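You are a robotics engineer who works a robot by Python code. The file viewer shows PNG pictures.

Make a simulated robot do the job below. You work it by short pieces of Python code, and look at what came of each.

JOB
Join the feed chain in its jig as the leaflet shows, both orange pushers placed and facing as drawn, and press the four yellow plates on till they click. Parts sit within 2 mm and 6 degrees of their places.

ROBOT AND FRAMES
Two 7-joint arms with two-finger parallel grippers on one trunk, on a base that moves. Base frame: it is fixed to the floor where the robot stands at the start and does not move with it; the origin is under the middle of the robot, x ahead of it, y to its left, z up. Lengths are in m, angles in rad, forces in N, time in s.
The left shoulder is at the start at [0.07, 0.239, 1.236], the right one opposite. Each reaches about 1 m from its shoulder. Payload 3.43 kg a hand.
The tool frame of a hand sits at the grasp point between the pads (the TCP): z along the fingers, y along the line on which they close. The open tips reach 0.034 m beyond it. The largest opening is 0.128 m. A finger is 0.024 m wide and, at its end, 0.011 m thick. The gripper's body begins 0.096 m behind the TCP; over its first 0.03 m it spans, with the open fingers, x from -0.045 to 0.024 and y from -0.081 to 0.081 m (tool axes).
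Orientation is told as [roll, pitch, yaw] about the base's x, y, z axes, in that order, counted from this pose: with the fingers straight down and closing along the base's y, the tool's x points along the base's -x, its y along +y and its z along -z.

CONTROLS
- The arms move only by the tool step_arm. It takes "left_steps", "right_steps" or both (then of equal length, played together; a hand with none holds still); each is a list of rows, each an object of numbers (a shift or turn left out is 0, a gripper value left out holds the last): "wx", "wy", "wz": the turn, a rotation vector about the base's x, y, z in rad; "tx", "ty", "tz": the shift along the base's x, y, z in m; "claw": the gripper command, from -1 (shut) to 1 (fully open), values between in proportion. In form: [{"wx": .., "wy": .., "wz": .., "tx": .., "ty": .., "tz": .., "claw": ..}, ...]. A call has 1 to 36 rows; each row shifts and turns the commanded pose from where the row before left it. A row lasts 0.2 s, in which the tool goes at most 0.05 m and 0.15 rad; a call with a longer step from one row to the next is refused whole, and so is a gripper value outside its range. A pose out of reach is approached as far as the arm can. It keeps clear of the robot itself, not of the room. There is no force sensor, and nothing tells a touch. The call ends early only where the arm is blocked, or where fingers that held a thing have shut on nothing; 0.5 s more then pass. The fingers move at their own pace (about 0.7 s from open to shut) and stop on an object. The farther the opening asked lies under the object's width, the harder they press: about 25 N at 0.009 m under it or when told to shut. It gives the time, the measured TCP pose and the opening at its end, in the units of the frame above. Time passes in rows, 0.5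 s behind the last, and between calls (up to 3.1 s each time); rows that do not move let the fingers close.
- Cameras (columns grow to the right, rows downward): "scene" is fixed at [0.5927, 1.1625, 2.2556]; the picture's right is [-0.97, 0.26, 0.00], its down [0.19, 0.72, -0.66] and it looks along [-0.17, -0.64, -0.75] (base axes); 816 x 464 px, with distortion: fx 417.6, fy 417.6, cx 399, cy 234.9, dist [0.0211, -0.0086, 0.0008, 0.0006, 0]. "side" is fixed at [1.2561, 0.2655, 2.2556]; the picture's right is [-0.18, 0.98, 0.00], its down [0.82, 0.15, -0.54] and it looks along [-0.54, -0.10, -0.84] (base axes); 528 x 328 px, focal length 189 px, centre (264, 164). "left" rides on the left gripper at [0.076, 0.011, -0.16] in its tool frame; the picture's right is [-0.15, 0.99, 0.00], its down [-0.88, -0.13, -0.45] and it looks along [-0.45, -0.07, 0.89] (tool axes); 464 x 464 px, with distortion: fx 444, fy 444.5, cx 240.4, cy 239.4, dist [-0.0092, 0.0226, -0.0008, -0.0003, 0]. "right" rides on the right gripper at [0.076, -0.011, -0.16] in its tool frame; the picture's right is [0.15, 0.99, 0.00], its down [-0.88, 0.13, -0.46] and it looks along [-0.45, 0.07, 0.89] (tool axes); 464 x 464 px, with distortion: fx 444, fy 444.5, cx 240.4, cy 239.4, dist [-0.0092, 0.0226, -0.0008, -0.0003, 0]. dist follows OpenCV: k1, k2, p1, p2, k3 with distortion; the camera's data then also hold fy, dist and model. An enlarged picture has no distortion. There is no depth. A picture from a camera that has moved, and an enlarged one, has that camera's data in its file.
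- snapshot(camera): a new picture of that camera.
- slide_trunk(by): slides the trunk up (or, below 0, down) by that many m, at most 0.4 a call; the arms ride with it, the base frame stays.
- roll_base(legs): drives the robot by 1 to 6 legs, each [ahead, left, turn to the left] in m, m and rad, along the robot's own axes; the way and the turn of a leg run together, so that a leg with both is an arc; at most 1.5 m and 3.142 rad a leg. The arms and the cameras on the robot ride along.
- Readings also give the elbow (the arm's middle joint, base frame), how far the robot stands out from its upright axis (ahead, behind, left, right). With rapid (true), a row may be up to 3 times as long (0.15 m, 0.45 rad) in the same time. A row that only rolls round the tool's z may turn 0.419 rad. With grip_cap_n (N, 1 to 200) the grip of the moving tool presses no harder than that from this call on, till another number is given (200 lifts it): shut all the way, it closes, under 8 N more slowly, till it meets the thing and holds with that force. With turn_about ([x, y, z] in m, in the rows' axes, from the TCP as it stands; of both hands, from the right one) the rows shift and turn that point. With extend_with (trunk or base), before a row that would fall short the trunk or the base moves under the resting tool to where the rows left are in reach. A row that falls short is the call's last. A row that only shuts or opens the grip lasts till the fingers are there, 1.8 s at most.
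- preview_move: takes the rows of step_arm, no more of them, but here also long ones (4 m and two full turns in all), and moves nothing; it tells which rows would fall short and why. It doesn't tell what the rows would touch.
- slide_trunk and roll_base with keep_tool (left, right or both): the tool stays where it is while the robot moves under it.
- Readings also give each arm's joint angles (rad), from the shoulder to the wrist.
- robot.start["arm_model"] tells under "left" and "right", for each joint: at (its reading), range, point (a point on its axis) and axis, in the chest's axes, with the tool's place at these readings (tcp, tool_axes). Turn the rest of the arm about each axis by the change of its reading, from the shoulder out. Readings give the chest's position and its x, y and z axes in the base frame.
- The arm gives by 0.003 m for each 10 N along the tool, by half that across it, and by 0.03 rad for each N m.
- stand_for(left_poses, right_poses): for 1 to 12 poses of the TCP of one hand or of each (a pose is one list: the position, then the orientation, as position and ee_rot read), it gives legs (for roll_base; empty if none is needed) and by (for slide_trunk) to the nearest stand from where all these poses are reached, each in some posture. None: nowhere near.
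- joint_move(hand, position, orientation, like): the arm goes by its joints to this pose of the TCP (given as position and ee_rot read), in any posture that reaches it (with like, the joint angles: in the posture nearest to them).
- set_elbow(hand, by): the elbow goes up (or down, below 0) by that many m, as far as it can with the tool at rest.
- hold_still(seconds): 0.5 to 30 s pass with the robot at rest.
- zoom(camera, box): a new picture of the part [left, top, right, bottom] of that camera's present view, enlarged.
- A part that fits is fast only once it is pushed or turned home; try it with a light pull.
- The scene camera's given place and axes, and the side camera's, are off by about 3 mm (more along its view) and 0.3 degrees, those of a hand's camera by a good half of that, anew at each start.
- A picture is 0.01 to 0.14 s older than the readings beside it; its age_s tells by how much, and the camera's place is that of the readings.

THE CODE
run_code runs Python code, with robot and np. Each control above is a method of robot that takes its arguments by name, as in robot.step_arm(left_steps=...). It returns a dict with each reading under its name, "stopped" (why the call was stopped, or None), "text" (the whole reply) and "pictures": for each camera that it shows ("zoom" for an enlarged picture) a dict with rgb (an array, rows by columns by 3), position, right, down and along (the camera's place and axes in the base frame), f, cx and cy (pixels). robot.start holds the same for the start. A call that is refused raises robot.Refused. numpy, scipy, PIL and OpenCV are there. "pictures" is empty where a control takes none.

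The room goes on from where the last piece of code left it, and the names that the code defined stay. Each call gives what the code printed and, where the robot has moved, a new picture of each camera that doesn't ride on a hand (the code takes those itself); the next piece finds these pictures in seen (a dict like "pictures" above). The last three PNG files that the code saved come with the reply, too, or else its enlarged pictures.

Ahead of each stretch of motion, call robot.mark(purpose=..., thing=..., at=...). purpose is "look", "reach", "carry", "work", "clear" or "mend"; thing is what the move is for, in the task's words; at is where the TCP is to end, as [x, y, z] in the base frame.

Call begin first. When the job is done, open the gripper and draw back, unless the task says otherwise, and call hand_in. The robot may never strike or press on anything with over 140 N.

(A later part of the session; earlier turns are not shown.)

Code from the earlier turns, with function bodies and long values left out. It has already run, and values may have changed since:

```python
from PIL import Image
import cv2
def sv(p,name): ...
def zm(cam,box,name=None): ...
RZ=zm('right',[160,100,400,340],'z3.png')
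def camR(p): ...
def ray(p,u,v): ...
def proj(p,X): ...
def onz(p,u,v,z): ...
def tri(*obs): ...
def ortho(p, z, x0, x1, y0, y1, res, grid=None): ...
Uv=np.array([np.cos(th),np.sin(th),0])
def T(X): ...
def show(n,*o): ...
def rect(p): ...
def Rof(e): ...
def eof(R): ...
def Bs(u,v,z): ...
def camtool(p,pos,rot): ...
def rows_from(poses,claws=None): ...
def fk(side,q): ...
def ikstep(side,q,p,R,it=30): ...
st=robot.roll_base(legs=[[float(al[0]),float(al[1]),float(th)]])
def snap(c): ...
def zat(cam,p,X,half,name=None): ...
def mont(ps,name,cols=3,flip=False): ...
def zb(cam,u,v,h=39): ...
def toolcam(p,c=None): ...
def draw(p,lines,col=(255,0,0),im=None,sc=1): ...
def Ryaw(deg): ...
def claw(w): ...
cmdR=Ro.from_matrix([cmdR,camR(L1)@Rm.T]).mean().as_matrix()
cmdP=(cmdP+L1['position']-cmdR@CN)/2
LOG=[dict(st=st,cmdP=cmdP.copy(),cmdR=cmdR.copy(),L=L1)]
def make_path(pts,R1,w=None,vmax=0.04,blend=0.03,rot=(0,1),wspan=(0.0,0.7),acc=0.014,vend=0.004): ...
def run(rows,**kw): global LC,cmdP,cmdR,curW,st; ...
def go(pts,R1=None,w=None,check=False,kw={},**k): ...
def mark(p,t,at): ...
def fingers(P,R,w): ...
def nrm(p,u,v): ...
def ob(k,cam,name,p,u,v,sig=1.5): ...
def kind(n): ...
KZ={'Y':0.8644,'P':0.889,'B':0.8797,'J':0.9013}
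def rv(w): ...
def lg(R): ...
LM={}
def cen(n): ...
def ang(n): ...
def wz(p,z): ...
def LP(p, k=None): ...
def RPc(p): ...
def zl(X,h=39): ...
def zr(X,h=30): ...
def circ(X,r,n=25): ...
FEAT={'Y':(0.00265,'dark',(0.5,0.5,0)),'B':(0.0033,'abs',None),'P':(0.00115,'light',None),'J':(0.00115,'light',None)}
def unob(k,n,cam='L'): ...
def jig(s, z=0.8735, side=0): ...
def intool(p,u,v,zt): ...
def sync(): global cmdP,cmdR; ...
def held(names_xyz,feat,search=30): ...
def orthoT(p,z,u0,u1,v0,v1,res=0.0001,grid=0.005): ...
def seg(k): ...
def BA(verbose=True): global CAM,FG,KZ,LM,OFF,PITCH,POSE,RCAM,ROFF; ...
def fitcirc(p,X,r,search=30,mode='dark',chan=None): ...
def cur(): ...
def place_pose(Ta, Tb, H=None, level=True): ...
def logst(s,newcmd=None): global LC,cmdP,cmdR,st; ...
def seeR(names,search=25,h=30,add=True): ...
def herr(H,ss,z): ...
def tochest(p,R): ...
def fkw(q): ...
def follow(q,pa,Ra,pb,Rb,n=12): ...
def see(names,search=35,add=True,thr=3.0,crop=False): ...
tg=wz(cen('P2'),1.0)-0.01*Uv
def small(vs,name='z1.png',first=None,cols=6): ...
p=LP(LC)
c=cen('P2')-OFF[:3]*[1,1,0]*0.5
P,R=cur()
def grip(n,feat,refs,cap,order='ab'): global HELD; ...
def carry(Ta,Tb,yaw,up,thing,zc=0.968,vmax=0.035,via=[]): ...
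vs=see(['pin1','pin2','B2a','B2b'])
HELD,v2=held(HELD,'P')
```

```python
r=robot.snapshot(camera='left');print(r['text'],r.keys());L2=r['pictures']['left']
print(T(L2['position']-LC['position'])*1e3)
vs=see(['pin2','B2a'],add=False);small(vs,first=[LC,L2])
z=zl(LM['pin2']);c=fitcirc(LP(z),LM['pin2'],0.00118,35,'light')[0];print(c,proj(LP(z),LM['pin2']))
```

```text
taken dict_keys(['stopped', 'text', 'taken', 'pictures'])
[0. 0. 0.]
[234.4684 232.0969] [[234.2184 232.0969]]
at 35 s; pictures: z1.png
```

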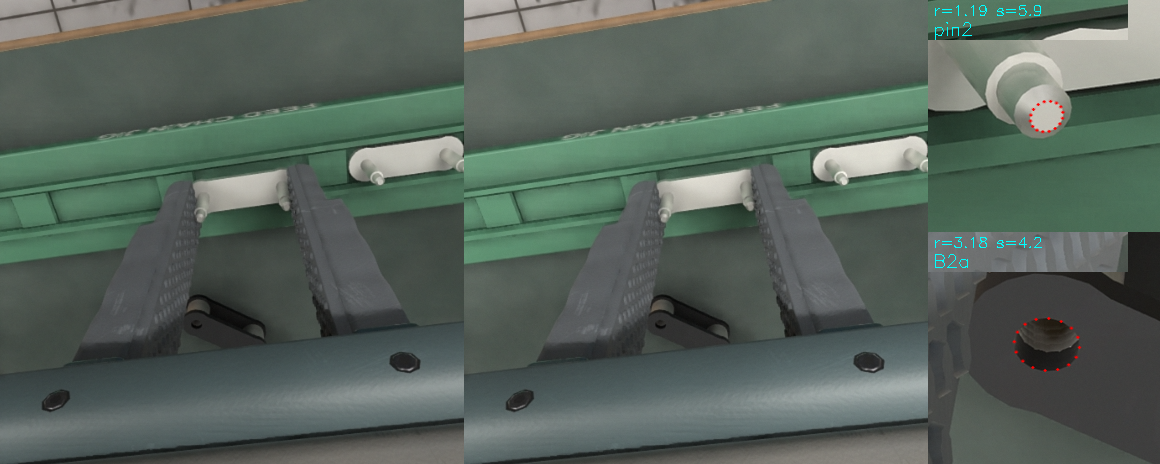

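```python
Pn,Rn=place_pose(jig(4,KZ['J']+0.0045),jig(3,KZ['J']+0.0045))
go([Pn],Rn,vmax=0.004);BA(False)
vs=see(['pin2','B2a']);BA(False)
HELD,v2=held(HELD,'P');herr(HELD,(4,3),KZ['J']);small(vs+v2,first=[LC,zr(jig(3.5,0.885),28)])
```

```text
shift mm [-1.47  4.4  -5.67] dyaw 0.12
#13 t=36.3 n=2 stopped=None cmd [0.6462 0.5647 0.9212] yaw -0.0 open 0.0423
  read-cmd mm [ 0.7 -1.2  1.1] mrad [-4.   3.  -3.3] | cam-cmd [ 1.3 -2.8  0.1] [-3.1  4.  -3.6]
  q [ 1.555  0.592 -1.695  2.147  1.489 -1.463  1.536] elbow [0.6027 0.9016 1.1967] chest z 1.207
 st 13 [0.6473 0.5623 0.9217] off [ 1.07 -2.4   0.54] [-3.5  3.6 -3.4]
rms 0.36 []
 st 13 [0.6473 0.5631 0.9219] off [ 1.13 -1.65  0.74] [-3.4  3.6 -3.4]
rms 0.35 []
held mm [[0.12, -18.88, 15.13], [0.21, 19.09, 15.13]] pitch 37.97
held-target mm [array([-0.31,  2.7 ,  5.02]), array([-0.24,  2.68,  4.89])]
at 36 s; pictures: scene, side, z1.png
```

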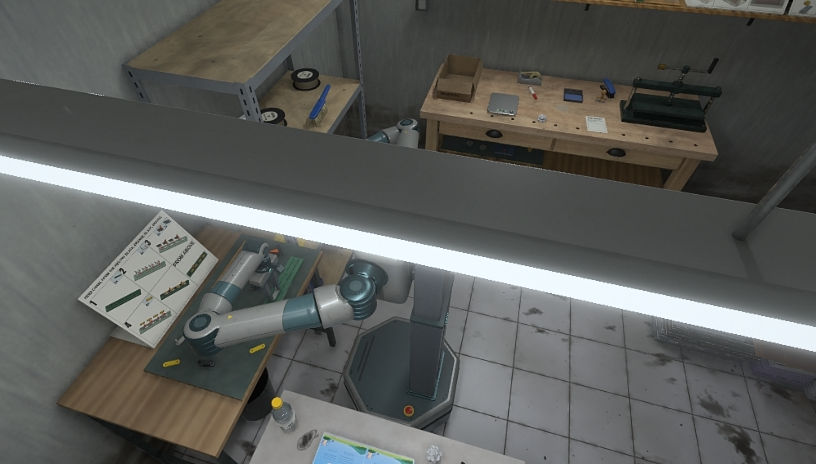

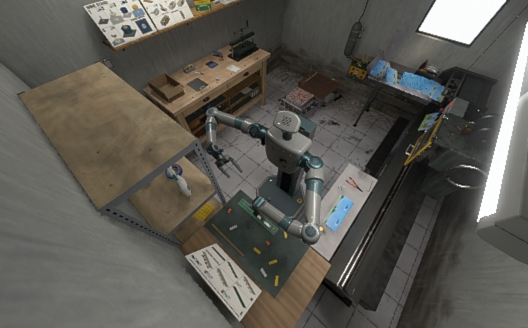

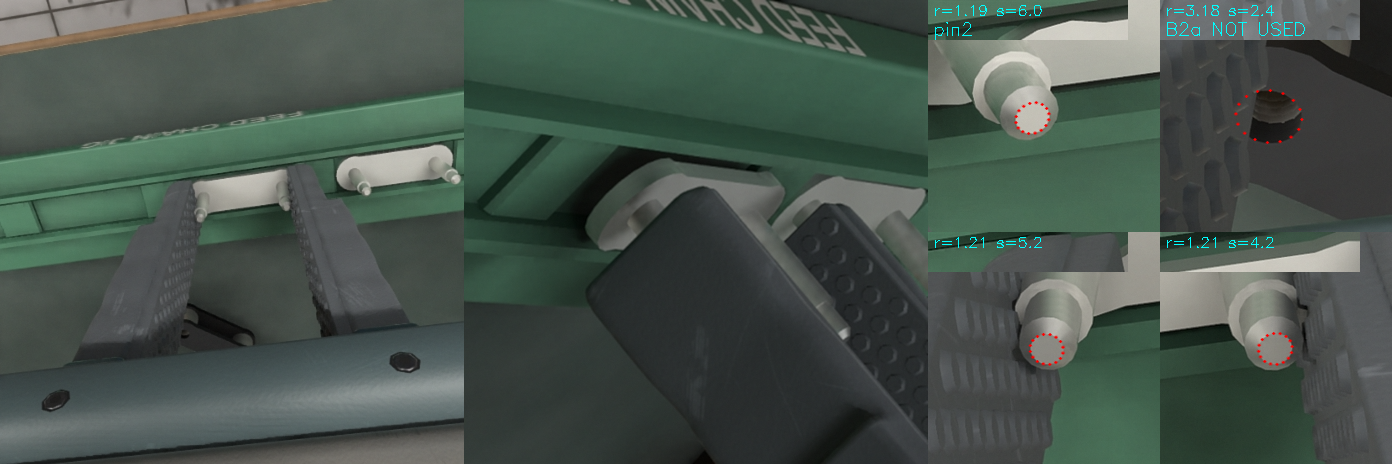

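```python
Pn,Rn=place_pose(jig(4,KZ['J']+0.0002),jig(3,KZ['J']+0.0002))
Pn=Pn+Bs(0.0003,-0.0011,0)
def rowsto(pts,R1=None,claw_=None):
    poses=[(cmdP,cmdR)]+[(np.array(p),cmdR if R1 is None else R1) for p in pts];return rows_from(poses)
z0=cmdP[2]
run(rowsto([wz(Pn,z0+(Pn[2]-z0)*s) for s in (0.05,0.15,0.3,0.5,0.75,1)],Ryaw(0.05)));BA(False)
vs=see(['pin2','B2a']);BA(False)
H2,v2=held(HELD,'P');herr(H2,(4,3),KZ['J']);small(vs+v2,first=[LC,zr(jig(3.5,0.885),28)])
```

```text
shift mm [ 0.27 -2.69 -4.75] dyaw 0.11
#14 t=37.7 n=6 stopped=None cmd [0.6468 0.561  0.9164] yaw 0.0 open 0.0423
  read-cmd mm [ 0.7 -2.7  2.1] mrad [-7.   2.  -5.5] | cam-cmd [ 1.8 -3.6  1.7] [-6.8  3.  -5.8]
  q [ 1.548  0.581 -1.695  2.14   1.482 -1.459  1.541] elbow [0.604  0.8972 1.1948] chest z 1.2073
 st 14 [0.648  0.5581 0.9181] off [ 1.2  -2.89  1.71] [-6.7  2.6 -5.6]
rms 0.36 []
 st 14 [0.648  0.5583 0.9185] off [ 1.22 -2.64  2.06] [-6.8  2.5 -5.6]
rms 0.35 []
held mm [[0.1, -18.89, 15.13], [0.21, 19.11, 15.13]] pitch 37.99
held-target mm [array([ 0.36, -2.09,  1.69]), array([ 0.45, -2.09,  1.44])]
at 38 s; pictures: scene, side, z1.png
```

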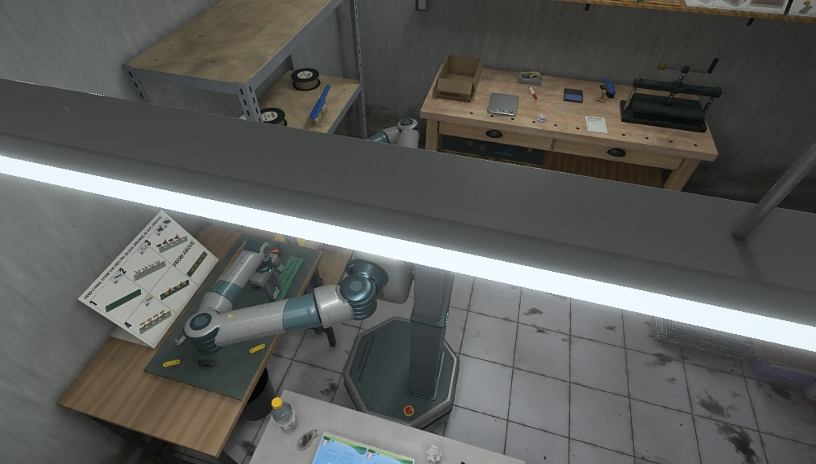

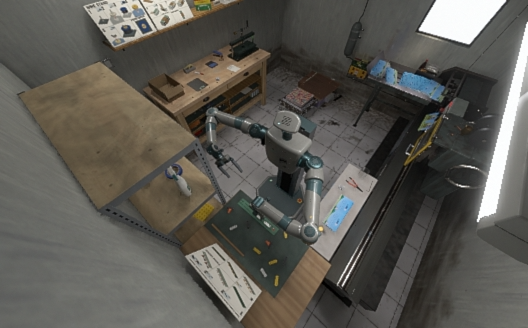

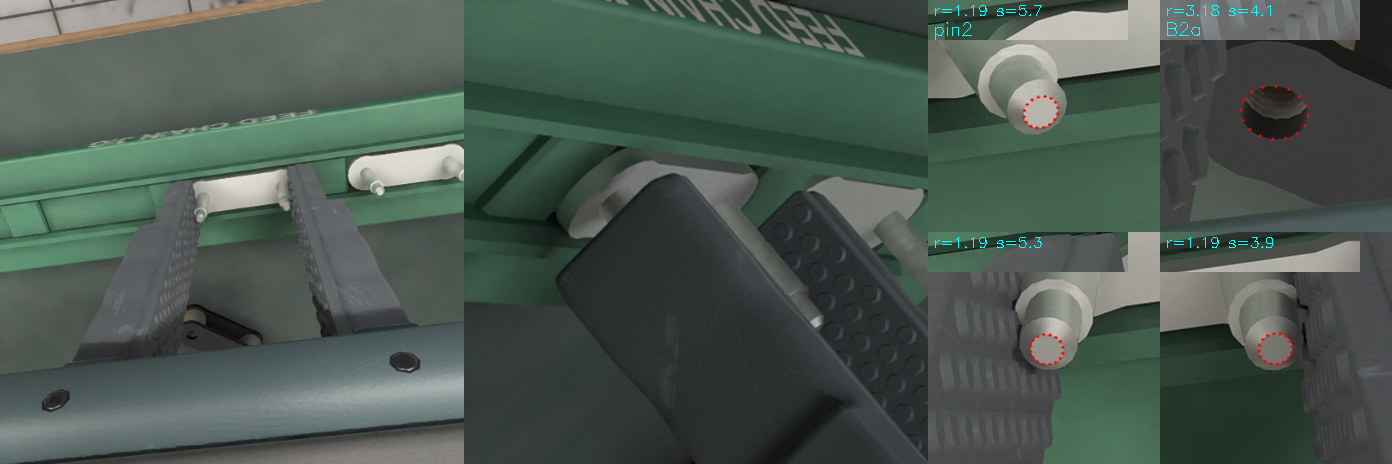

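```python
LOG[-1]['contact']=True
run(rowsto([cmdP+Bs(-0.0001,0.0006,0),cmdP+Bs(-0.0002,0.0012,0),cmdP+Bs(-0.0002,0.0012,0)]));BA(False)
vs=see(['pin2','B2a']);BA(False)
H2,v2=held(HELD,'P');herr(H2,(4,3),KZ['J']);small(vs+v2,first=[LC,zr(jig(3.5,0.885),28)])
for k in range(9,len(LOG)):
    s=LOG[k]['st'];p,R,_=fk('left',s['left_joint angles']);A_=np.array(s['chest axes']).T
    print(k,s['t'],(T(np.array(s['chest position'])+A_@p-POSE[k][0])*1e3).round(1),s['chest position'],s['chest axes'][0],s['chest axes'][2],s['right_position'])
```

```text
#15 t=38.5 n=3 stopped=None cmd [0.6466 0.5622 0.9164] yaw 0.0 open 0.0423
  read-cmd mm [ 0.  -0.5  2.5] mrad [-9.  -1.  -5.6] | cam-cmd [ 1.7 -2.8  1.6] [-11.2   0.9  -3.3]
  q [ 1.546  0.59  -1.695  2.147  1.477 -1.456  1.543] elbow [0.602  0.8975 1.1931] chest z 1.2072
 st 15 [0.6474 0.5605 0.9185] off [ 0.85 -1.64  2.05] [-10.1  -0.   -4.4]
rms 0.35 []
 st 15 [0.647  0.5597 0.9184] off [ 0.42 -2.47  1.95] [-10.2  -0.1  -4.4]
rms 0.35 []
held mm [[0.04, -18.86, 15.13], [0.21, 19.13, 15.13]] pitch 37.99
held-target mm [array([-0.53, -0.8 ,  1.59]), array([-0.55, -0.81,  1.2 ])]
9 28.9 [-4.2  0.2  4.1] [0.3704, 0.2918, 1.2034] [0.8707, -0.4917, -0.0031] [0.0026, -0.0016, 1.0] [0.552, -0.1104, 0.9713]
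10 30.6 [-4.   0.2  3.3] [0.3705, 0.2917, 1.2035] [0.8707, -0.4917, -0.0032] [0.0027, -0.0017, 1.0] [0.5521, -0.1104, 0.9712]
11 31.7 [-4.1  0.5  4.1] [0.3705, 0.2918, 1.2035] [0.8707, -0.4917, -0.0032] [0.0027, -0.0017, 1.0] [0.5521, -0.1104, 0.9713]
12 35.5 [-3.8 -1.6  3.8] [0.3692, 0.2901, 1.207] [0.8707, -0.4918, -0.0032] [0.0022, -0.0027, 1.0] [0.5518, -0.1118, 0.9697]
13 36.3 [-4.6 -1.2  2.6] [0.3694, 0.2905, 1.207] [0.8707, -0.4917, -0.0032] [0.0023, -0.0024, 1.0] [0.552, -0.1115, 0.9699]
14 37.7 [-4.3 -2.   3.4] [0.3691, 0.2902, 1.2073] [0.8708, -0.4917, -0.0027] [0.0019, -0.0022, 1.0] [0.5518, -0.1113, 0.97]
15 38.5 [-3.9 -1.1  2.8] [0.3691, 0.2897, 1.2072] [0.8706, -0.4919, -0.0029] [0.0019, -0.0025, 1.0] [0.5518, -0.1116, 0.9698]
at 39 s; pictures: scene, side, z1.png
```

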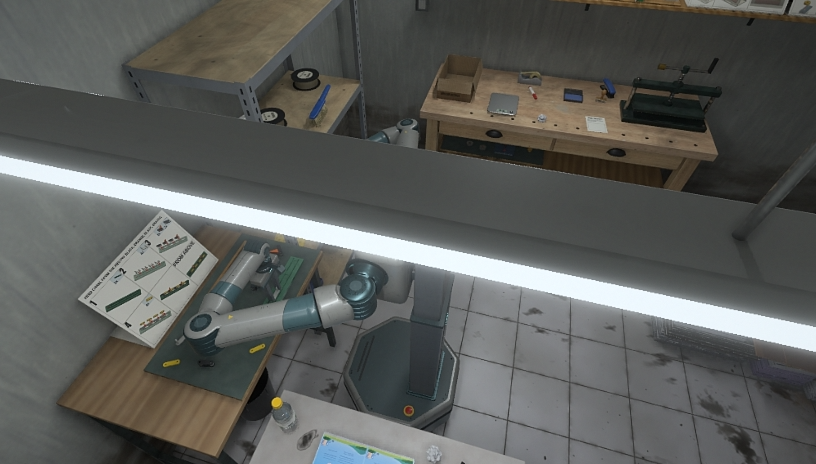

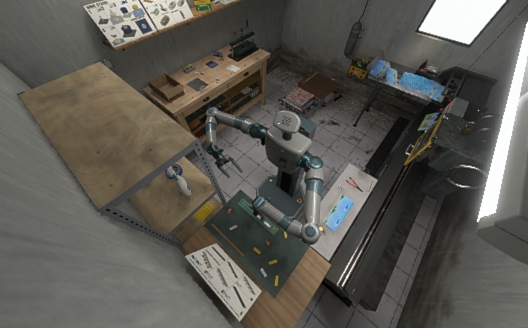

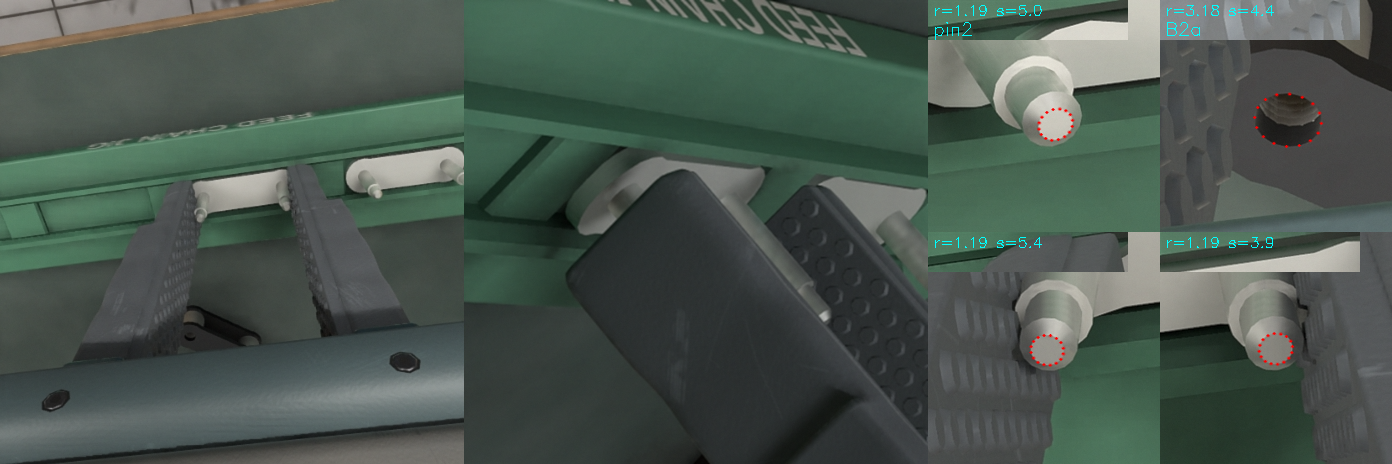

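```python
def rebase():
    # rows start from where the tool is: take the fitted pose as the commanded one
    global cmdP,cmdR
    cmdP,cmdR=cur()[0].copy(),cur()[1].copy();LOG[-1]['contact']=True
def target(Ta,Tb,yaw,H=None):
    H=HELD if H is None else H
    Rn=Ryaw(yaw);W=H@Rn.T;a=W[1]-W[0];b=Tb-Ta
    Rn=rv([0,0,np.arctan2(a[0]*b[1]-a[1]*b[0],a[:2]@b[:2])])@Rn
    assert np.linalg.norm(lg(Rn@Ryaw(yaw).T))<0.2
    return (Ta+Tb)/2-Rn@H.mean(0),Rn
rebase();Pn,Rn=target(jig(4,KZ['J']+0.0002),jig(3,KZ['J']+0.0002),0)
run(rowsto([wz(Pn,cmdP[2]-0.0003),Pn],Rn));BA(False)
mark('clear','second pin link',cmdP)
run([dict(claw=claw(0.060))]);BA(False)
LM['pin3']=jig(3,KZ['J']);LM['pin4']=jig(4,KZ['J'])
vs=see(['pin2','B2a','pin3','pin4']);BA(False)
def pins(ii): print({i:(T(LM['pin%d'%i]-jig(i,KZ['J']))*1e3).round(2).tolist() for i in ii})
pins((1,2,3,4));small(vs,first=[LC,zl(jig(3.5,0.88),75)])
```

```text
#16 t=39.1 n=2 stopped=None cmd [0.6476 0.5604 0.9172] yaw -0.1 open 0.0425
  read-cmd mm [-1.1  0.3 -1. ] mrad [ 6.  -1.   4.2] | cam-cmd [-0.7 -0.6 -1. ] [ 8.4 -1.8  4.7]
  q [ 1.548  0.581 -1.702  2.145  1.471 -1.466  1.557] elbow [0.6024 0.8957 1.1963] chest z 1.207
 st 16 [0.6467 0.5602 0.9162] off [-0.91 -0.13 -1.01] [ 7.2 -1.4  4.5]
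rms 0.35 []
#17 t=39.7 n=1 stopped=None cmd [0.6476 0.5604 0.9172] yaw -0.1 open 0.0597
  read-cmd mm [-1.2  1.9 -2.7] mrad [ 6.  -1.   4.2] | cam-cmd [-0.   1.2 -2.5] [ 7.8 -1.7  5.4]
  q [ 1.545  0.581 -1.703  2.147  1.468 -1.466  1.559] elbow [0.6054 0.8919 1.192 ] chest z 1.207
 st 17 [0.6469 0.5616 0.9148] off [-0.67  1.28 -2.37] [ 6.9 -1.4  4.8]
rms 0.35 []
 st 17 [0.6464 0.5617 0.9145] off [-1.15  1.36 -2.72] [ 6.9 -1.3  5. ]
rms 0.35 []
{1: [0.45, -0.25, -0.0], 2: [0.26, -0.23, 0.02], 3: [-0.68, 0.51, -0.0], 4: [-0.53, 0.55, -0.01]}
at 40 s; pictures: scene, side, z1.png
```

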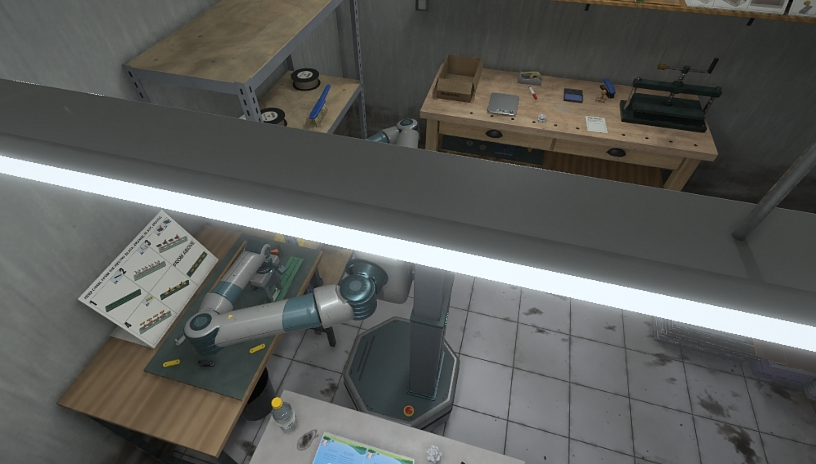

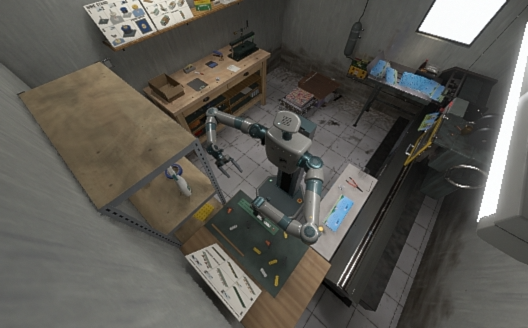

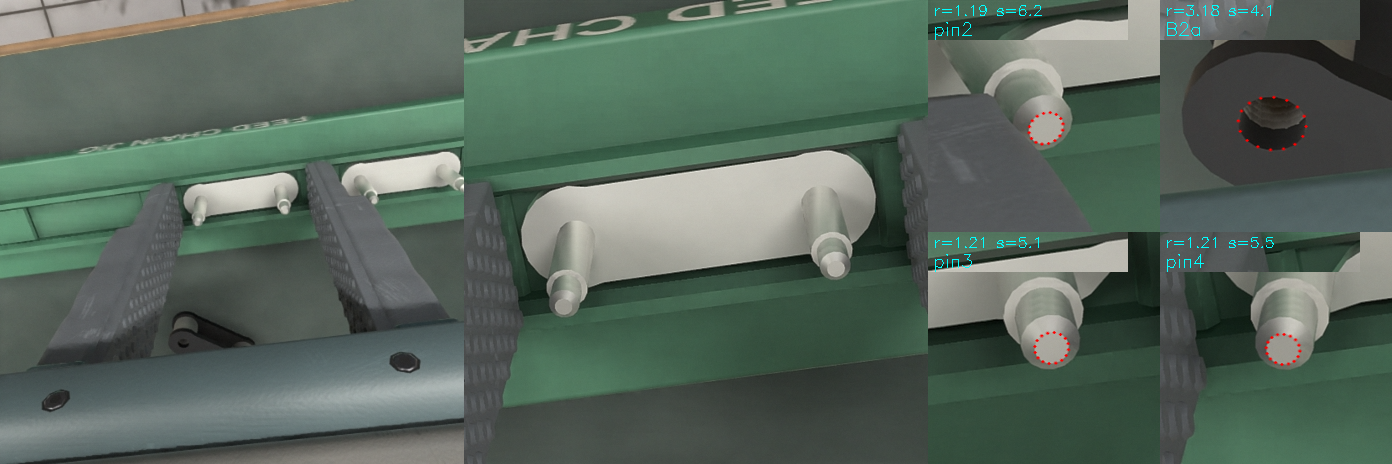

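```python
dP=POSE[15][0]-LOG[15]['cmdP'];dR=POSE[15][1]@LOG[15]['cmdR'].T
cmdP=cmdP-dP;cmdR=dR.T@cmdR
for k in (16,17): LOG[k]['cmdP']=cmdP.copy();LOG[k]['cmdR']=cmdR.copy()
LOG[16]['contact']=True
BA(False)
def reach(c,yaw,w,zg,thing,zh=0.945,zc=0.965,**k):
    mark('reach',thing,wz(c,zg))
    go([wz(cmdP,zc),wz(c,zc),wz(c,zh)],Ryaw(yaw),w,blend=0.02,rot=(0.12,0.92),wspan=(0.2,0.7),check=True,**k);BA(False)
reach(cen('P3'),ang('P3')-90,None,0.903,'third pin link')
vs=see(['P3a','P3b','Y3a','Y3b','Y4a','Y4b','Y2a']);BA(False);small(vs,first=[LC,zr(jig(2.5,0.89),35)])
```

```text
st 17 [0.6465 0.5618 0.9144] off [-0.67 -1.1  -0.76] [-3.4 -1.4  0.5]
rms 0.35 []
#18 t=42.8 n=13 stopped=None cmd [0.892  0.8121 0.945 ] yaw -13.4 open 0.0597
  read-cmd mm [-0.2 -2.1 -0.9] mrad [-1.   0.2  0. ] | cam-cmd [ 0.1 -2.9  0.3] [ 0.4 -0.5  0.7]
  q [ 1.574  0.705 -1.646  1.21   1.599 -1.499  0.253] elbow [0.5761 0.9403 1.207 ] chest z 1.2075
 st 18 [0.8918 0.8099 0.9446] off [-0.16 -2.25 -0.37] [-0.4 -0.2  0.4]
rms 0.35 []
 st 18 [0.8914 0.8096 0.945 ] off [-0.63 -2.57 -0.02] [-0.5 -0.   0.8]
rms 0.34 []
at 43 s; pictures: scene, side, z1.png
```

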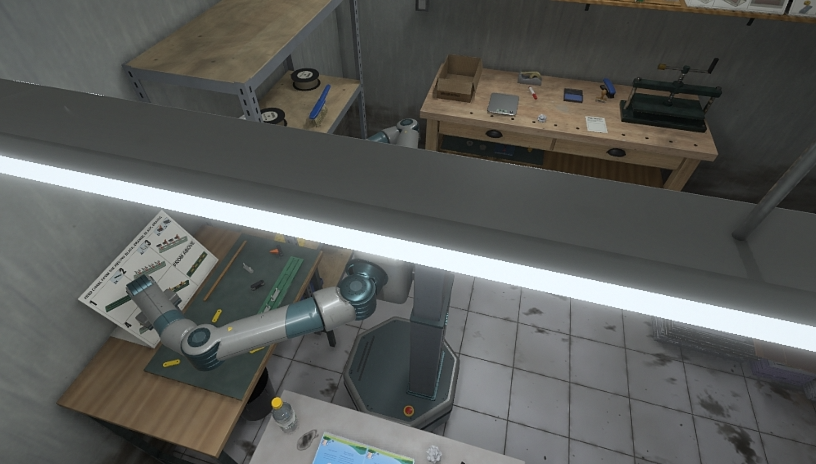

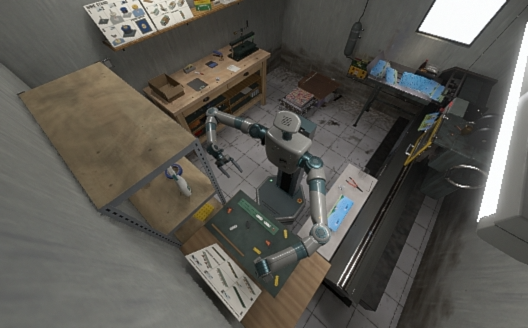

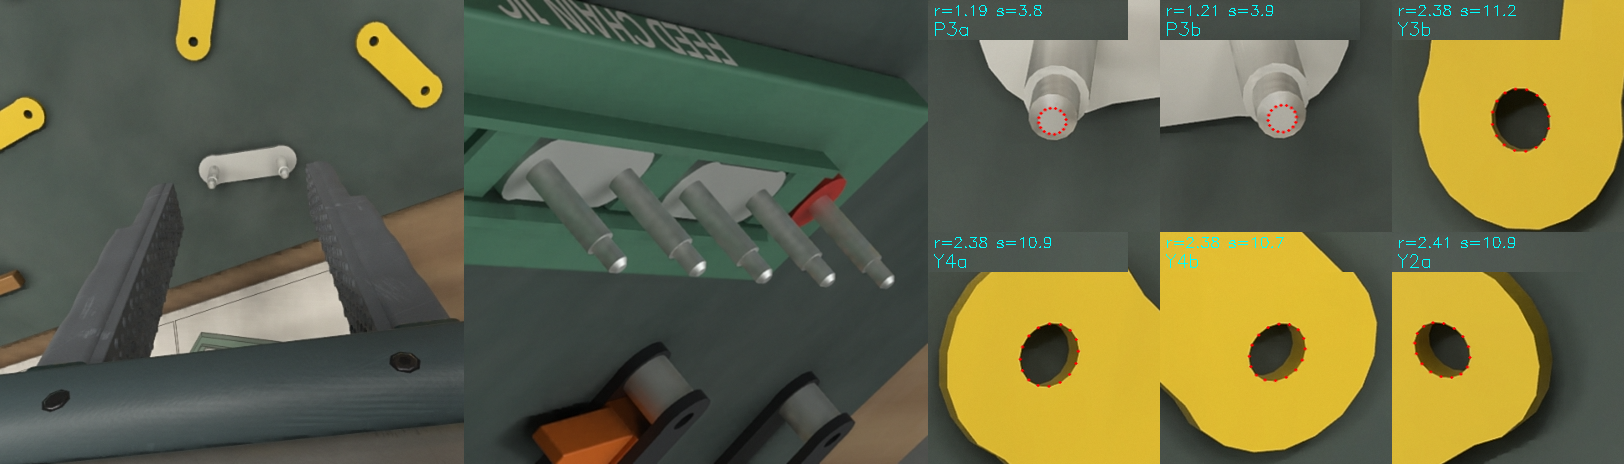

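```python
BIAS=Bs(0,-0.0018,0)
def carry(Ta,Tb,yaw,up,thing,zc=0.968,vmax=0.035,tail=(0.006,0.003,0.001)):
    Pn,Rn=target(Ta,Tb,yaw);mark('carry',thing,Pn);Pn=Pn-BIAS
    rows=make_path([wz(cmdP,zc),wz(Pn,zc),Pn+[0,0,up+sum(tail)]],Rn,blend=0.025,rot=(0.1,0.85),vmax=vmax)+[dict(tz=-t) for t in tail]
    t_=robot.preview_move(left_steps=rows)['text'];assert 'every row' in t_,t_
    run(rows);BA(False)
c=cen('P3')-BIAS
go([wz(c,0.925),wz(c,0.9035)],Ryaw(ang('P3')-90),vmax=0.016,rot=(0,0.5),blend=0.01);BA(False)
vs=grip('P3','P',['Y3b','Y4a','Y4b'],20);small(vs,'z2.png')
assert 0.040<st['left_opening']<0.045
carry(jig(6,KZ['J']),jig(5,KZ['J']),0,0.008,'third pin link')
vs=see(['pin3','pin4','B2a']);BA(False)
HELD,v2=held(HELD,'P');herr(HELD,(6,5),KZ['J']);small(vs+v2,first=[LC,zr(jig(5.5,0.885),28)])
```

```text
#19 t=44.0 n=4 stopped=None cmd [0.8921 0.814  0.9035] yaw -13.3 open 0.0597
  read-cmd mm [ 1.5 -0.3 -0.4] mrad [-1.   0.2 -1.6] | cam-cmd [ 1.6  0.1 -0.6] [ 3.2  1.3 -0.5]
  q [ 1.51   0.698 -1.644  1.185  1.569 -1.445  0.239] elbow [0.573  0.9351 1.1814] chest z 1.2075
 st 19 [0.8932 0.8135 0.9031] off [ 1.14 -0.57 -0.41] [ 1.   0.8 -1. ]
rms 0.34 []
#20 t=45.0 n=1 stopped=None cmd [0.8921 0.814  0.9035] yaw -13.3 open 0.0424
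  read-cmd mm [ 1.7 -0.7 -0.6] mrad [ 1.9  3.7 -0.6] | cam-cmd [ 2.2 -1.2  0.1] [ 2.2  2.4 -1.5]
  q [ 1.51   0.695 -1.644  1.182  1.569 -1.449  0.237] elbow [0.5761 0.9341 1.1826] chest z 1.2075
 st 20 [0.893  0.8124 0.903 ] off [ 0.94 -1.66 -0.45] [ 1.8  3.  -0.6]
rms 0.34 []
held mm [[0.25, -18.96, 13.83], [0.25, 19.08, 13.86]] pitch 38.03
#21 t=49.4 n=20 stopped=None cmd [0.6479 0.4863 0.9234] yaw 0.0 open 0.0424
  read-cmd mm [-0.3 -3.1  1.2] mrad [-2.   6.  -2.1] | cam-cmd [ 0.2 -3.2 -1.2] [-1.9  4.1 -3.8]
  q [ 1.555  0.398 -1.684  2.059  1.501 -1.468  1.646] elbow [0.6378 0.8229 1.1971] chest z 1.2065
 st 21 [0.6481 0.4834 0.9233] off [ 0.13 -2.92 -0.09] [-1.8  5.  -2.8]
rms 0.34 []
 st 21 [0.6476 0.4843 0.9233] off [-0.38 -2.04 -0.09] [-1.7  5.  -2.7]
rms 0.34 []
held mm [[0.17, -18.94, 13.83], [0.24, 19.06, 13.86]] pitch 37.99
held-target mm [array([-0.45, -0.2 ,  8.04]), array([-0.41, -0.21,  7.94])]
at 49 s; pictures: scene, side, z2.png, z1.png
```

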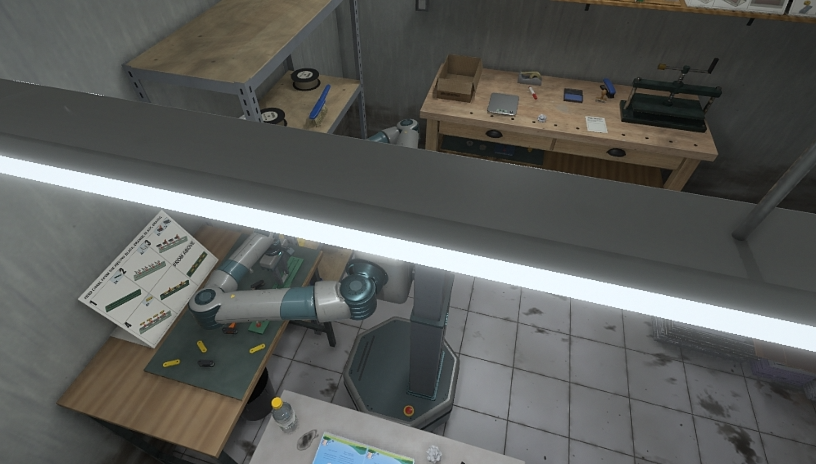

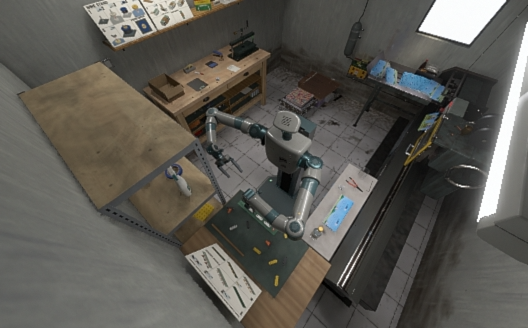

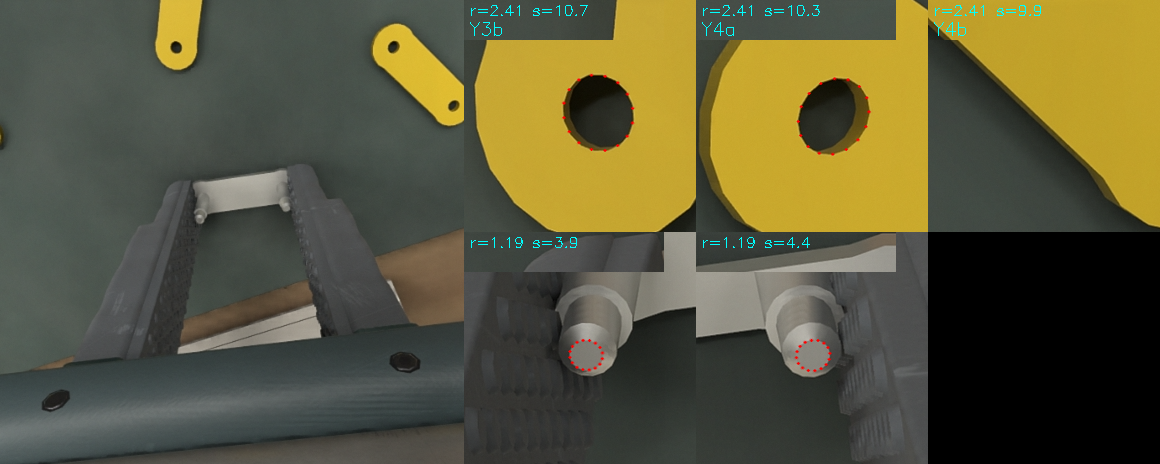

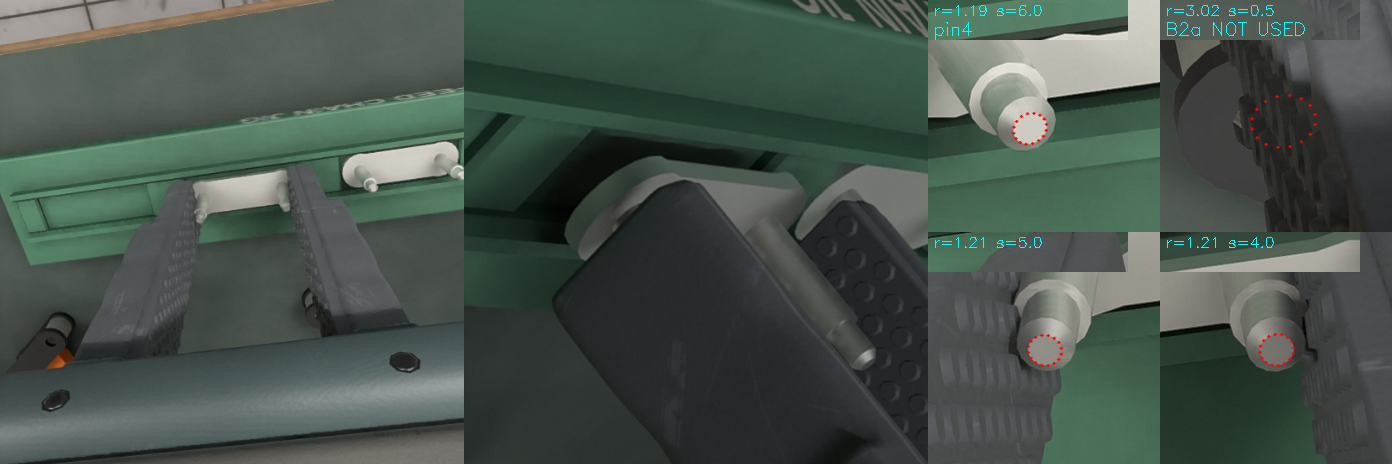

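```python
JE=zl(Bs(0.647,0.374,0.878));JEk=len(LOG)-1
LM['O1a']=onz(LP(LC),50,341,KZ['B']);vo=see(['O1a']);BA(False)
lines=[[jig(0,0.8788,sd),jig(8.48,0.8788,sd)] for sd in(-0.0129,0.0129)]+[[jig(s,0.876,-0.0085),jig(s,0.876,0.0085)] for s in (6.5,8.26)]
mont([draw(LP(JE),lines),JE]+vo,'z2.png')
def lower(dz,dxy=(0,0),fr=(0.3,0.3,0.25,0.15),R1=None):
    d=Bs(dxy[0],dxy[1],0);z=np.cumsum(fr)*dz
    run(rowsto([cmdP+d-[0,0,a] for a in z],R1));BA(False)
lower(0.0077,(0.0003,0.0002))
vs=see(['pin4','O1a']);BA(False);herr(HELD,(6,5),KZ['J'])
P,R=cur();e=T(P+R@HELD.mean(0)-jig(5.5,KZ['J']))
if abs(e[0])<0.001 and abs(e[1])<0.001 and e[2]<0.0015:
    mark('clear','third pin link',cmdP)
    run([dict(claw=claw(0.060))]);BA(False)
    LM['pin5']=jig(5,KZ['J']);LM['pin6']=jig(6,KZ['J'])
    vs=see(['pin4','O1a','pin5','pin6']);BA(False);pins((4,5,6))
small(vs,first=[LC,zl(jig(5.5,0.88),75)])
```

```text
st 21 [0.6476 0.4843 0.9233] off [-0.38 -2.04 -0.09] [-1.7  5.  -2.7]
rms 0.34 []
#22 t=50.6 n=4 stopped=None cmd [0.6482 0.4865 0.9157] yaw 0.0 open 0.0424
  read-cmd mm [ 1.3 -1.3  1. ] mrad [-4.   6.  -2.1] | cam-cmd [ 0.9 -2.  -1. ] [-2.7  4.2 -2.3]
  q [ 1.545  0.4   -1.691  2.056  1.487 -1.463  1.644] elbow [0.6353 0.8244 1.1906] chest z 1.2065
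 st 22 [0.6491 0.4848 0.9157] off [ 0.83 -1.74 -0.05] [-3.3  5.1 -2.2]
rms 0.34 []
 st 22 [0.6485 0.485  0.9159] off [ 0.31 -1.56  0.12] [-3.3  5.1 -2.5]
rms 0.34 []
held-target mm [array([0.51, 0.46, 0.58]), array([0.54, 0.46, 0.42])]
#23 t=51.2 n=1 stopped=None cmd [0.6482 0.4865 0.9157] yaw 0.0 open 0.0594
  read-cmd mm [ 1.  -1.8  0.8] mrad [-2.   6.  -2.1] | cam-cmd [ 0.6 -2.5 -1.2] [-1.6  5.3 -2.1]
  q [ 1.545  0.398 -1.691  2.056  1.487 -1.463  1.644] elbow [0.6365 0.8236 1.1919] chest z 1.2065
 st 23 [0.6489 0.4845 0.9156] off [ 0.71 -2.01 -0.16] [-1.9  5.6 -2.1]
rms 0.34 []
 st 23 [0.6484 0.4845 0.9155] off [ 0.13 -2.01 -0.24] [-1.9  5.6 -2. ]
rms 0.34 []
{4: [-0.27, 0.2, -0.02], 5: [0.23, 0.02, -0.0], 6: [0.24, 0.03, -0.01]}
at 51 s; pictures: scene, side, z2.png, z1.png
```

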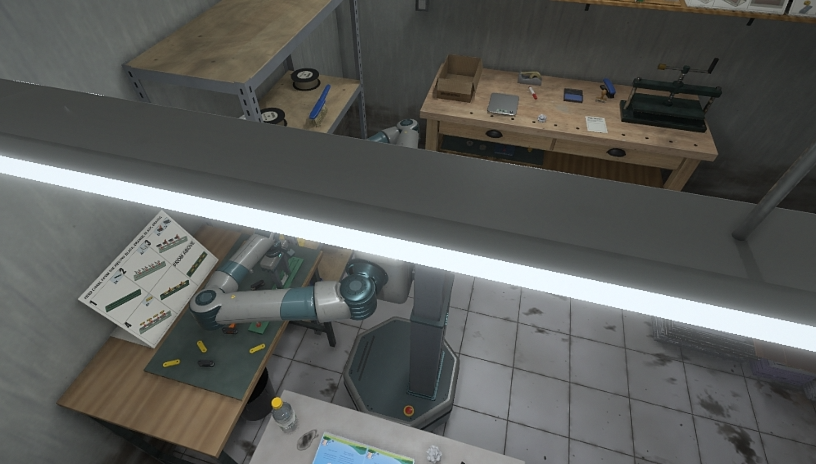

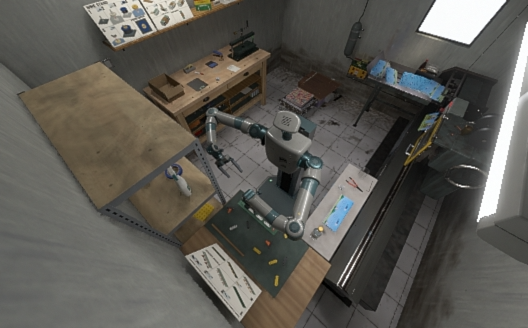

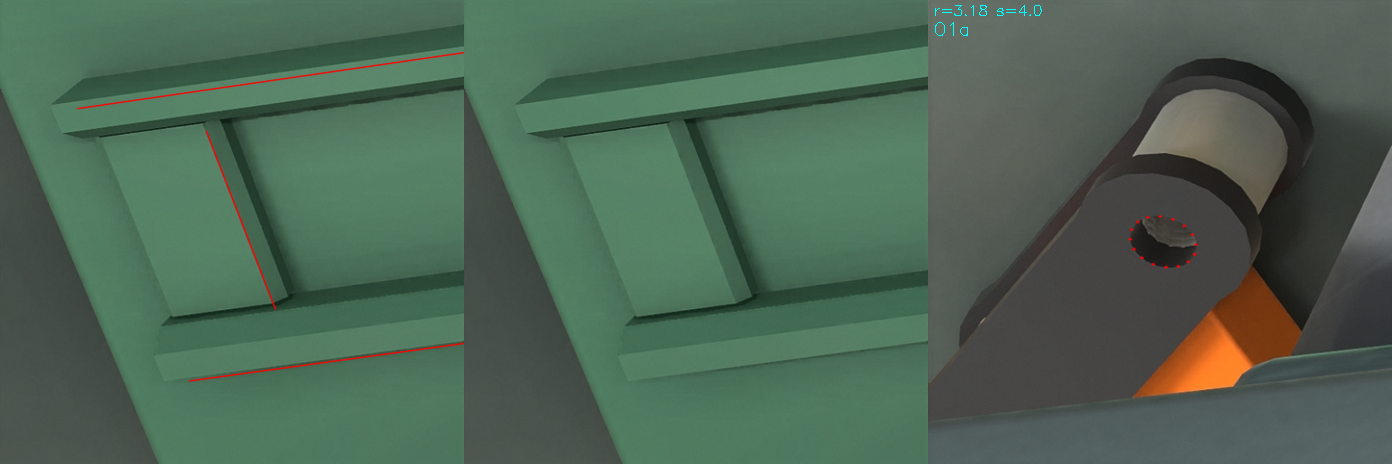

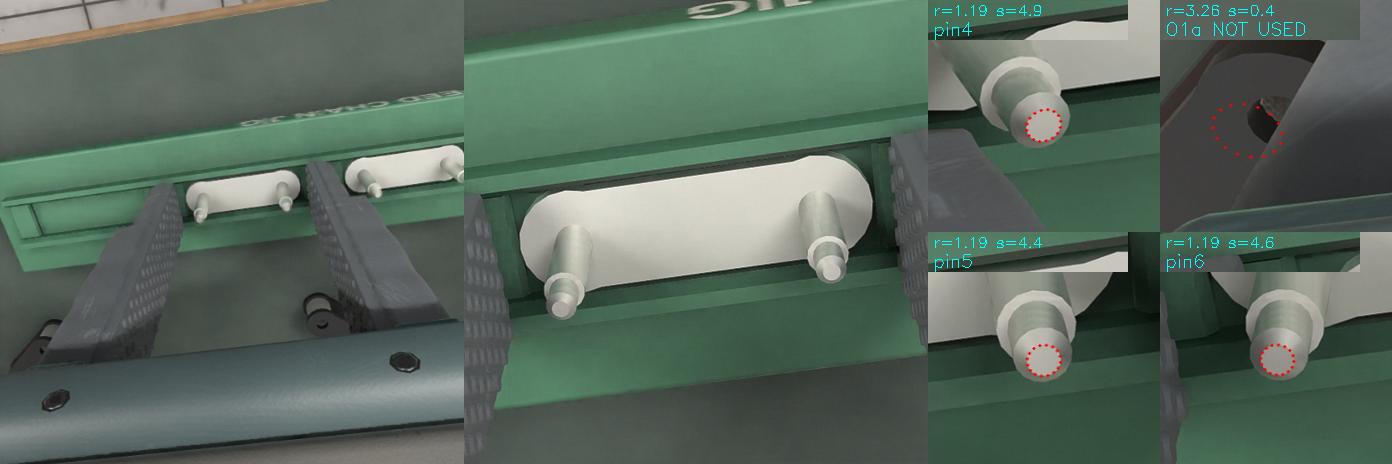

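```python
vs=see(['B2a']);BA(False)
LM['P4a']=onz(RZ,151,417,KZ['P']);LM['P4b']=onz(RZ,203,393,KZ['P'])
o1a=onz(RZ,143,192,KZ['B']);LM['O1b']=onz(RZ,76,194,KZ['B'])+LM['O1a']-o1a
dd=(LM['O1a']-o1a+LM['B2a']-onz(RZ,335,344,KZ['B']))/2;print(T(dd))
LM['P4a']+=dd;LM['P4b']+=dd
print(T(cen('P4')),ang('P4'))
reach(cen('P4')-BIAS,ang('P4')-90,None,0.903,'fourth pin link')
vs=see(['P4a','P4b','B2a','B2b','O1a','O1b']);BA(False);small(vs,first=[LC,zr(jig(4,0.89),45)])
```

```text
st 23 [0.6484 0.4845 0.9155] off [ 0.13 -2.02 -0.21] [-1.9  5.6 -2. ]
rms 0.34 []
[0.0015 0.0004 0.    ]
[0.822  0.4649 0.8892] 158.56112869883577
#24 t=54.8 n=13 stopped=None cmd [0.822  0.4667 0.945 ] yaw 68.6 open 0.0594
  read-cmd mm [-1.6 -1.6 -0.9] mrad [2.4 3.4 0.7] | cam-cmd [-1.2 -1.4 -1.9] [ 1.2  3.2 -0.7]
  q [ 1.581  0.251 -1.642  1.433  1.59  -1.504  2.358] elbow [0.6534 0.7613 1.2022] chest z 1.2021
 st 24 [0.8209 0.4652 0.9438] off [-1.13 -1.57 -1.21] [ 1.6  3.4 -0.1]
rms 0.34 []
 st 24 [0.8213 0.4653 0.9438] off [-0.72 -1.42 -1.21] [ 1.7  3.3 -0.2]
rms 0.34 []
at 55 s; pictures: scene, side, z1.png
```

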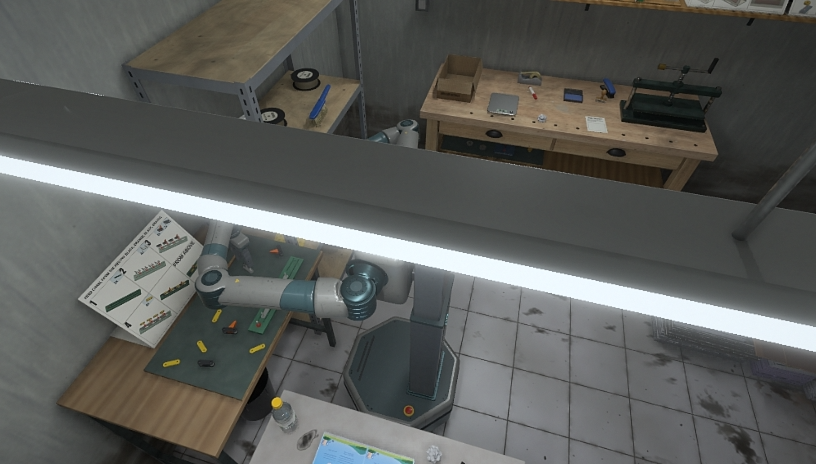

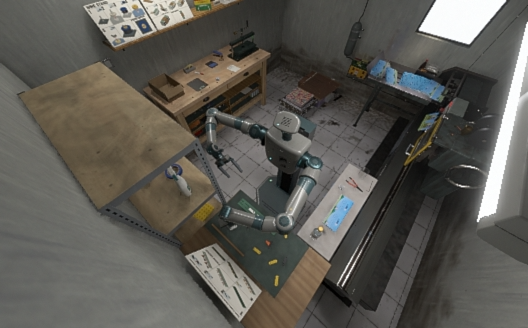

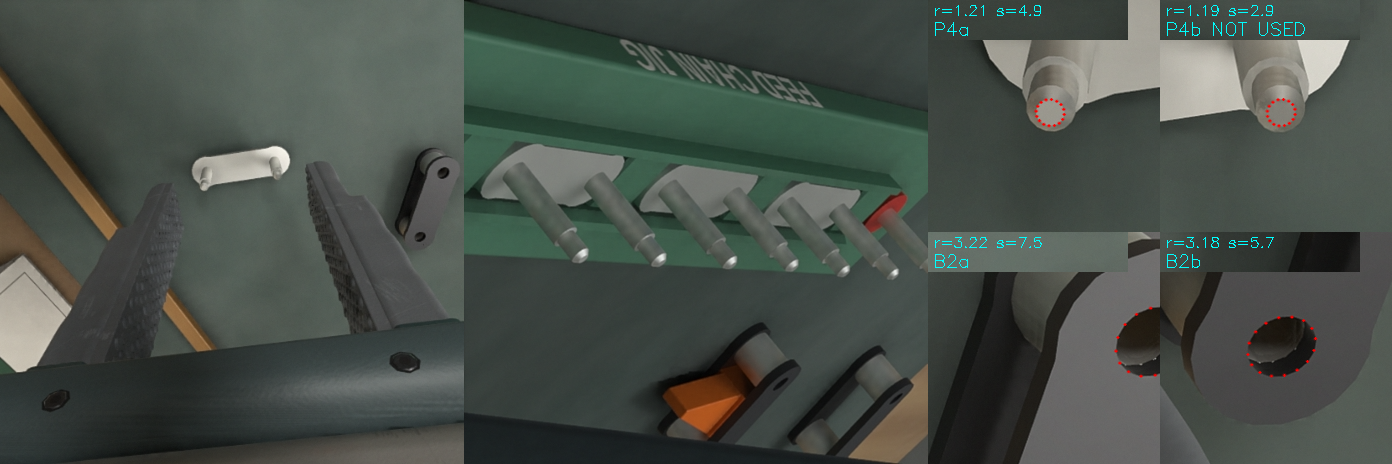

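```python
see(['P4b'],thr=2.5);BA(False)
c=cen('P4')-BIAS
go([wz(c,0.925),wz(c,0.904)],Ryaw(ang('P4')-90),vmax=0.016,rot=(0,0.5),blend=0.01);BA(False)
vs=grip('P4','P',['B2a','B2b'],20);small(vs,'z2.png')
assert 0.040<st['left_opening']<0.045 and abs(np.linalg.norm(HELD[0]-HELD[1])-0.038)<0.0003
carry(jig(8,KZ['J']),jig(7,KZ['J']),0,0.008,'fourth pin link')
vs=see(['pin5','pin6','O1a']);BA(False)
HELD,v2=held(HELD,'P');herr(HELD,(8,7),KZ['J']);small(vs+v2,first=[LC,zr(jig(7.5,0.885),35)])
```

```text
st 24 [0.8213 0.4653 0.9438] off [-0.72 -1.42 -1.23] [ 1.7  3.3 -0.2]
rms 0.34 []
#25 t=56.0 n=4 stopped=None cmd [0.8219 0.4667 0.904 ] yaw 69.0 open 0.0594
  read-cmd mm [-0.3 -0.6  1.6] mrad [2.7 4.3 1.3] | cam-cmd [-1.6 -1.8  0.2] [2.  5.5 0.4]
  q [ 1.525  0.246 -1.66   1.421  1.543 -1.466  2.365] elbow [0.6543 0.7613 1.182 ] chest z 1.2022
 st 25 [0.821  0.4654 0.9046] off [-0.87 -1.26  0.56] [2.3 4.8 0.8]
rms 0.34 []
#26 t=57.1 n=1 stopped=None cmd [0.8219 0.4667 0.904 ] yaw 69.0 open 0.0425
  read-cmd mm [-0.5 -0.5  1.6] mrad [5.2 2.3 0.3] | cam-cmd [-1.  -1.3  0.7] [ 4.4  1.1 -0.1]
  q [ 1.525  0.246 -1.66   1.422  1.538 -1.468  2.368] elbow [0.6543 0.7613 1.182 ] chest z 1.2022
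 st 26 [0.8209 0.4656 0.9049] off [-0.98 -1.12  0.92] [4.6 1.8 0.2]
rms 0.34 []
held mm [[0.5, -18.91, 15.55], [0.43, 19.17, 15.68]] pitch 38.08
#27 t=60.6 n=17 stopped=None cmd [0.6482 0.4102 0.9252] yaw 0.1 open 0.0425
  read-cmd mm [-0.9 -2.2  0.3] mrad [1.  6.  2.1] | cam-cmd [-0.4 -0.1 -0.4] [2.1 4.5 2.2]
  q [ 1.553  0.218 -1.656  1.937  1.524 -1.492  1.707] elbow [0.6574 0.7497 1.1934] chest z 1.2019
 st 27 [0.6476 0.4091 0.9253] off [-0.68 -1.1   0.11] [1.7 5.1 2. ]
rms 0.34 []
 st 27 [0.6481 0.4094 0.9256] off [-0.17 -0.76  0.41] [1.8 5.  2. ]
rms 0.34 []
held mm [[0.48, -18.91, 15.55], [0.42, 19.14, 15.68]] pitch 38.05
held-target mm [array([-0.18,  1.02,  8.49]), array([-0.26,  1.06,  8.43])]
at 61 s; pictures: scene, side, z2.png, z1.png
```

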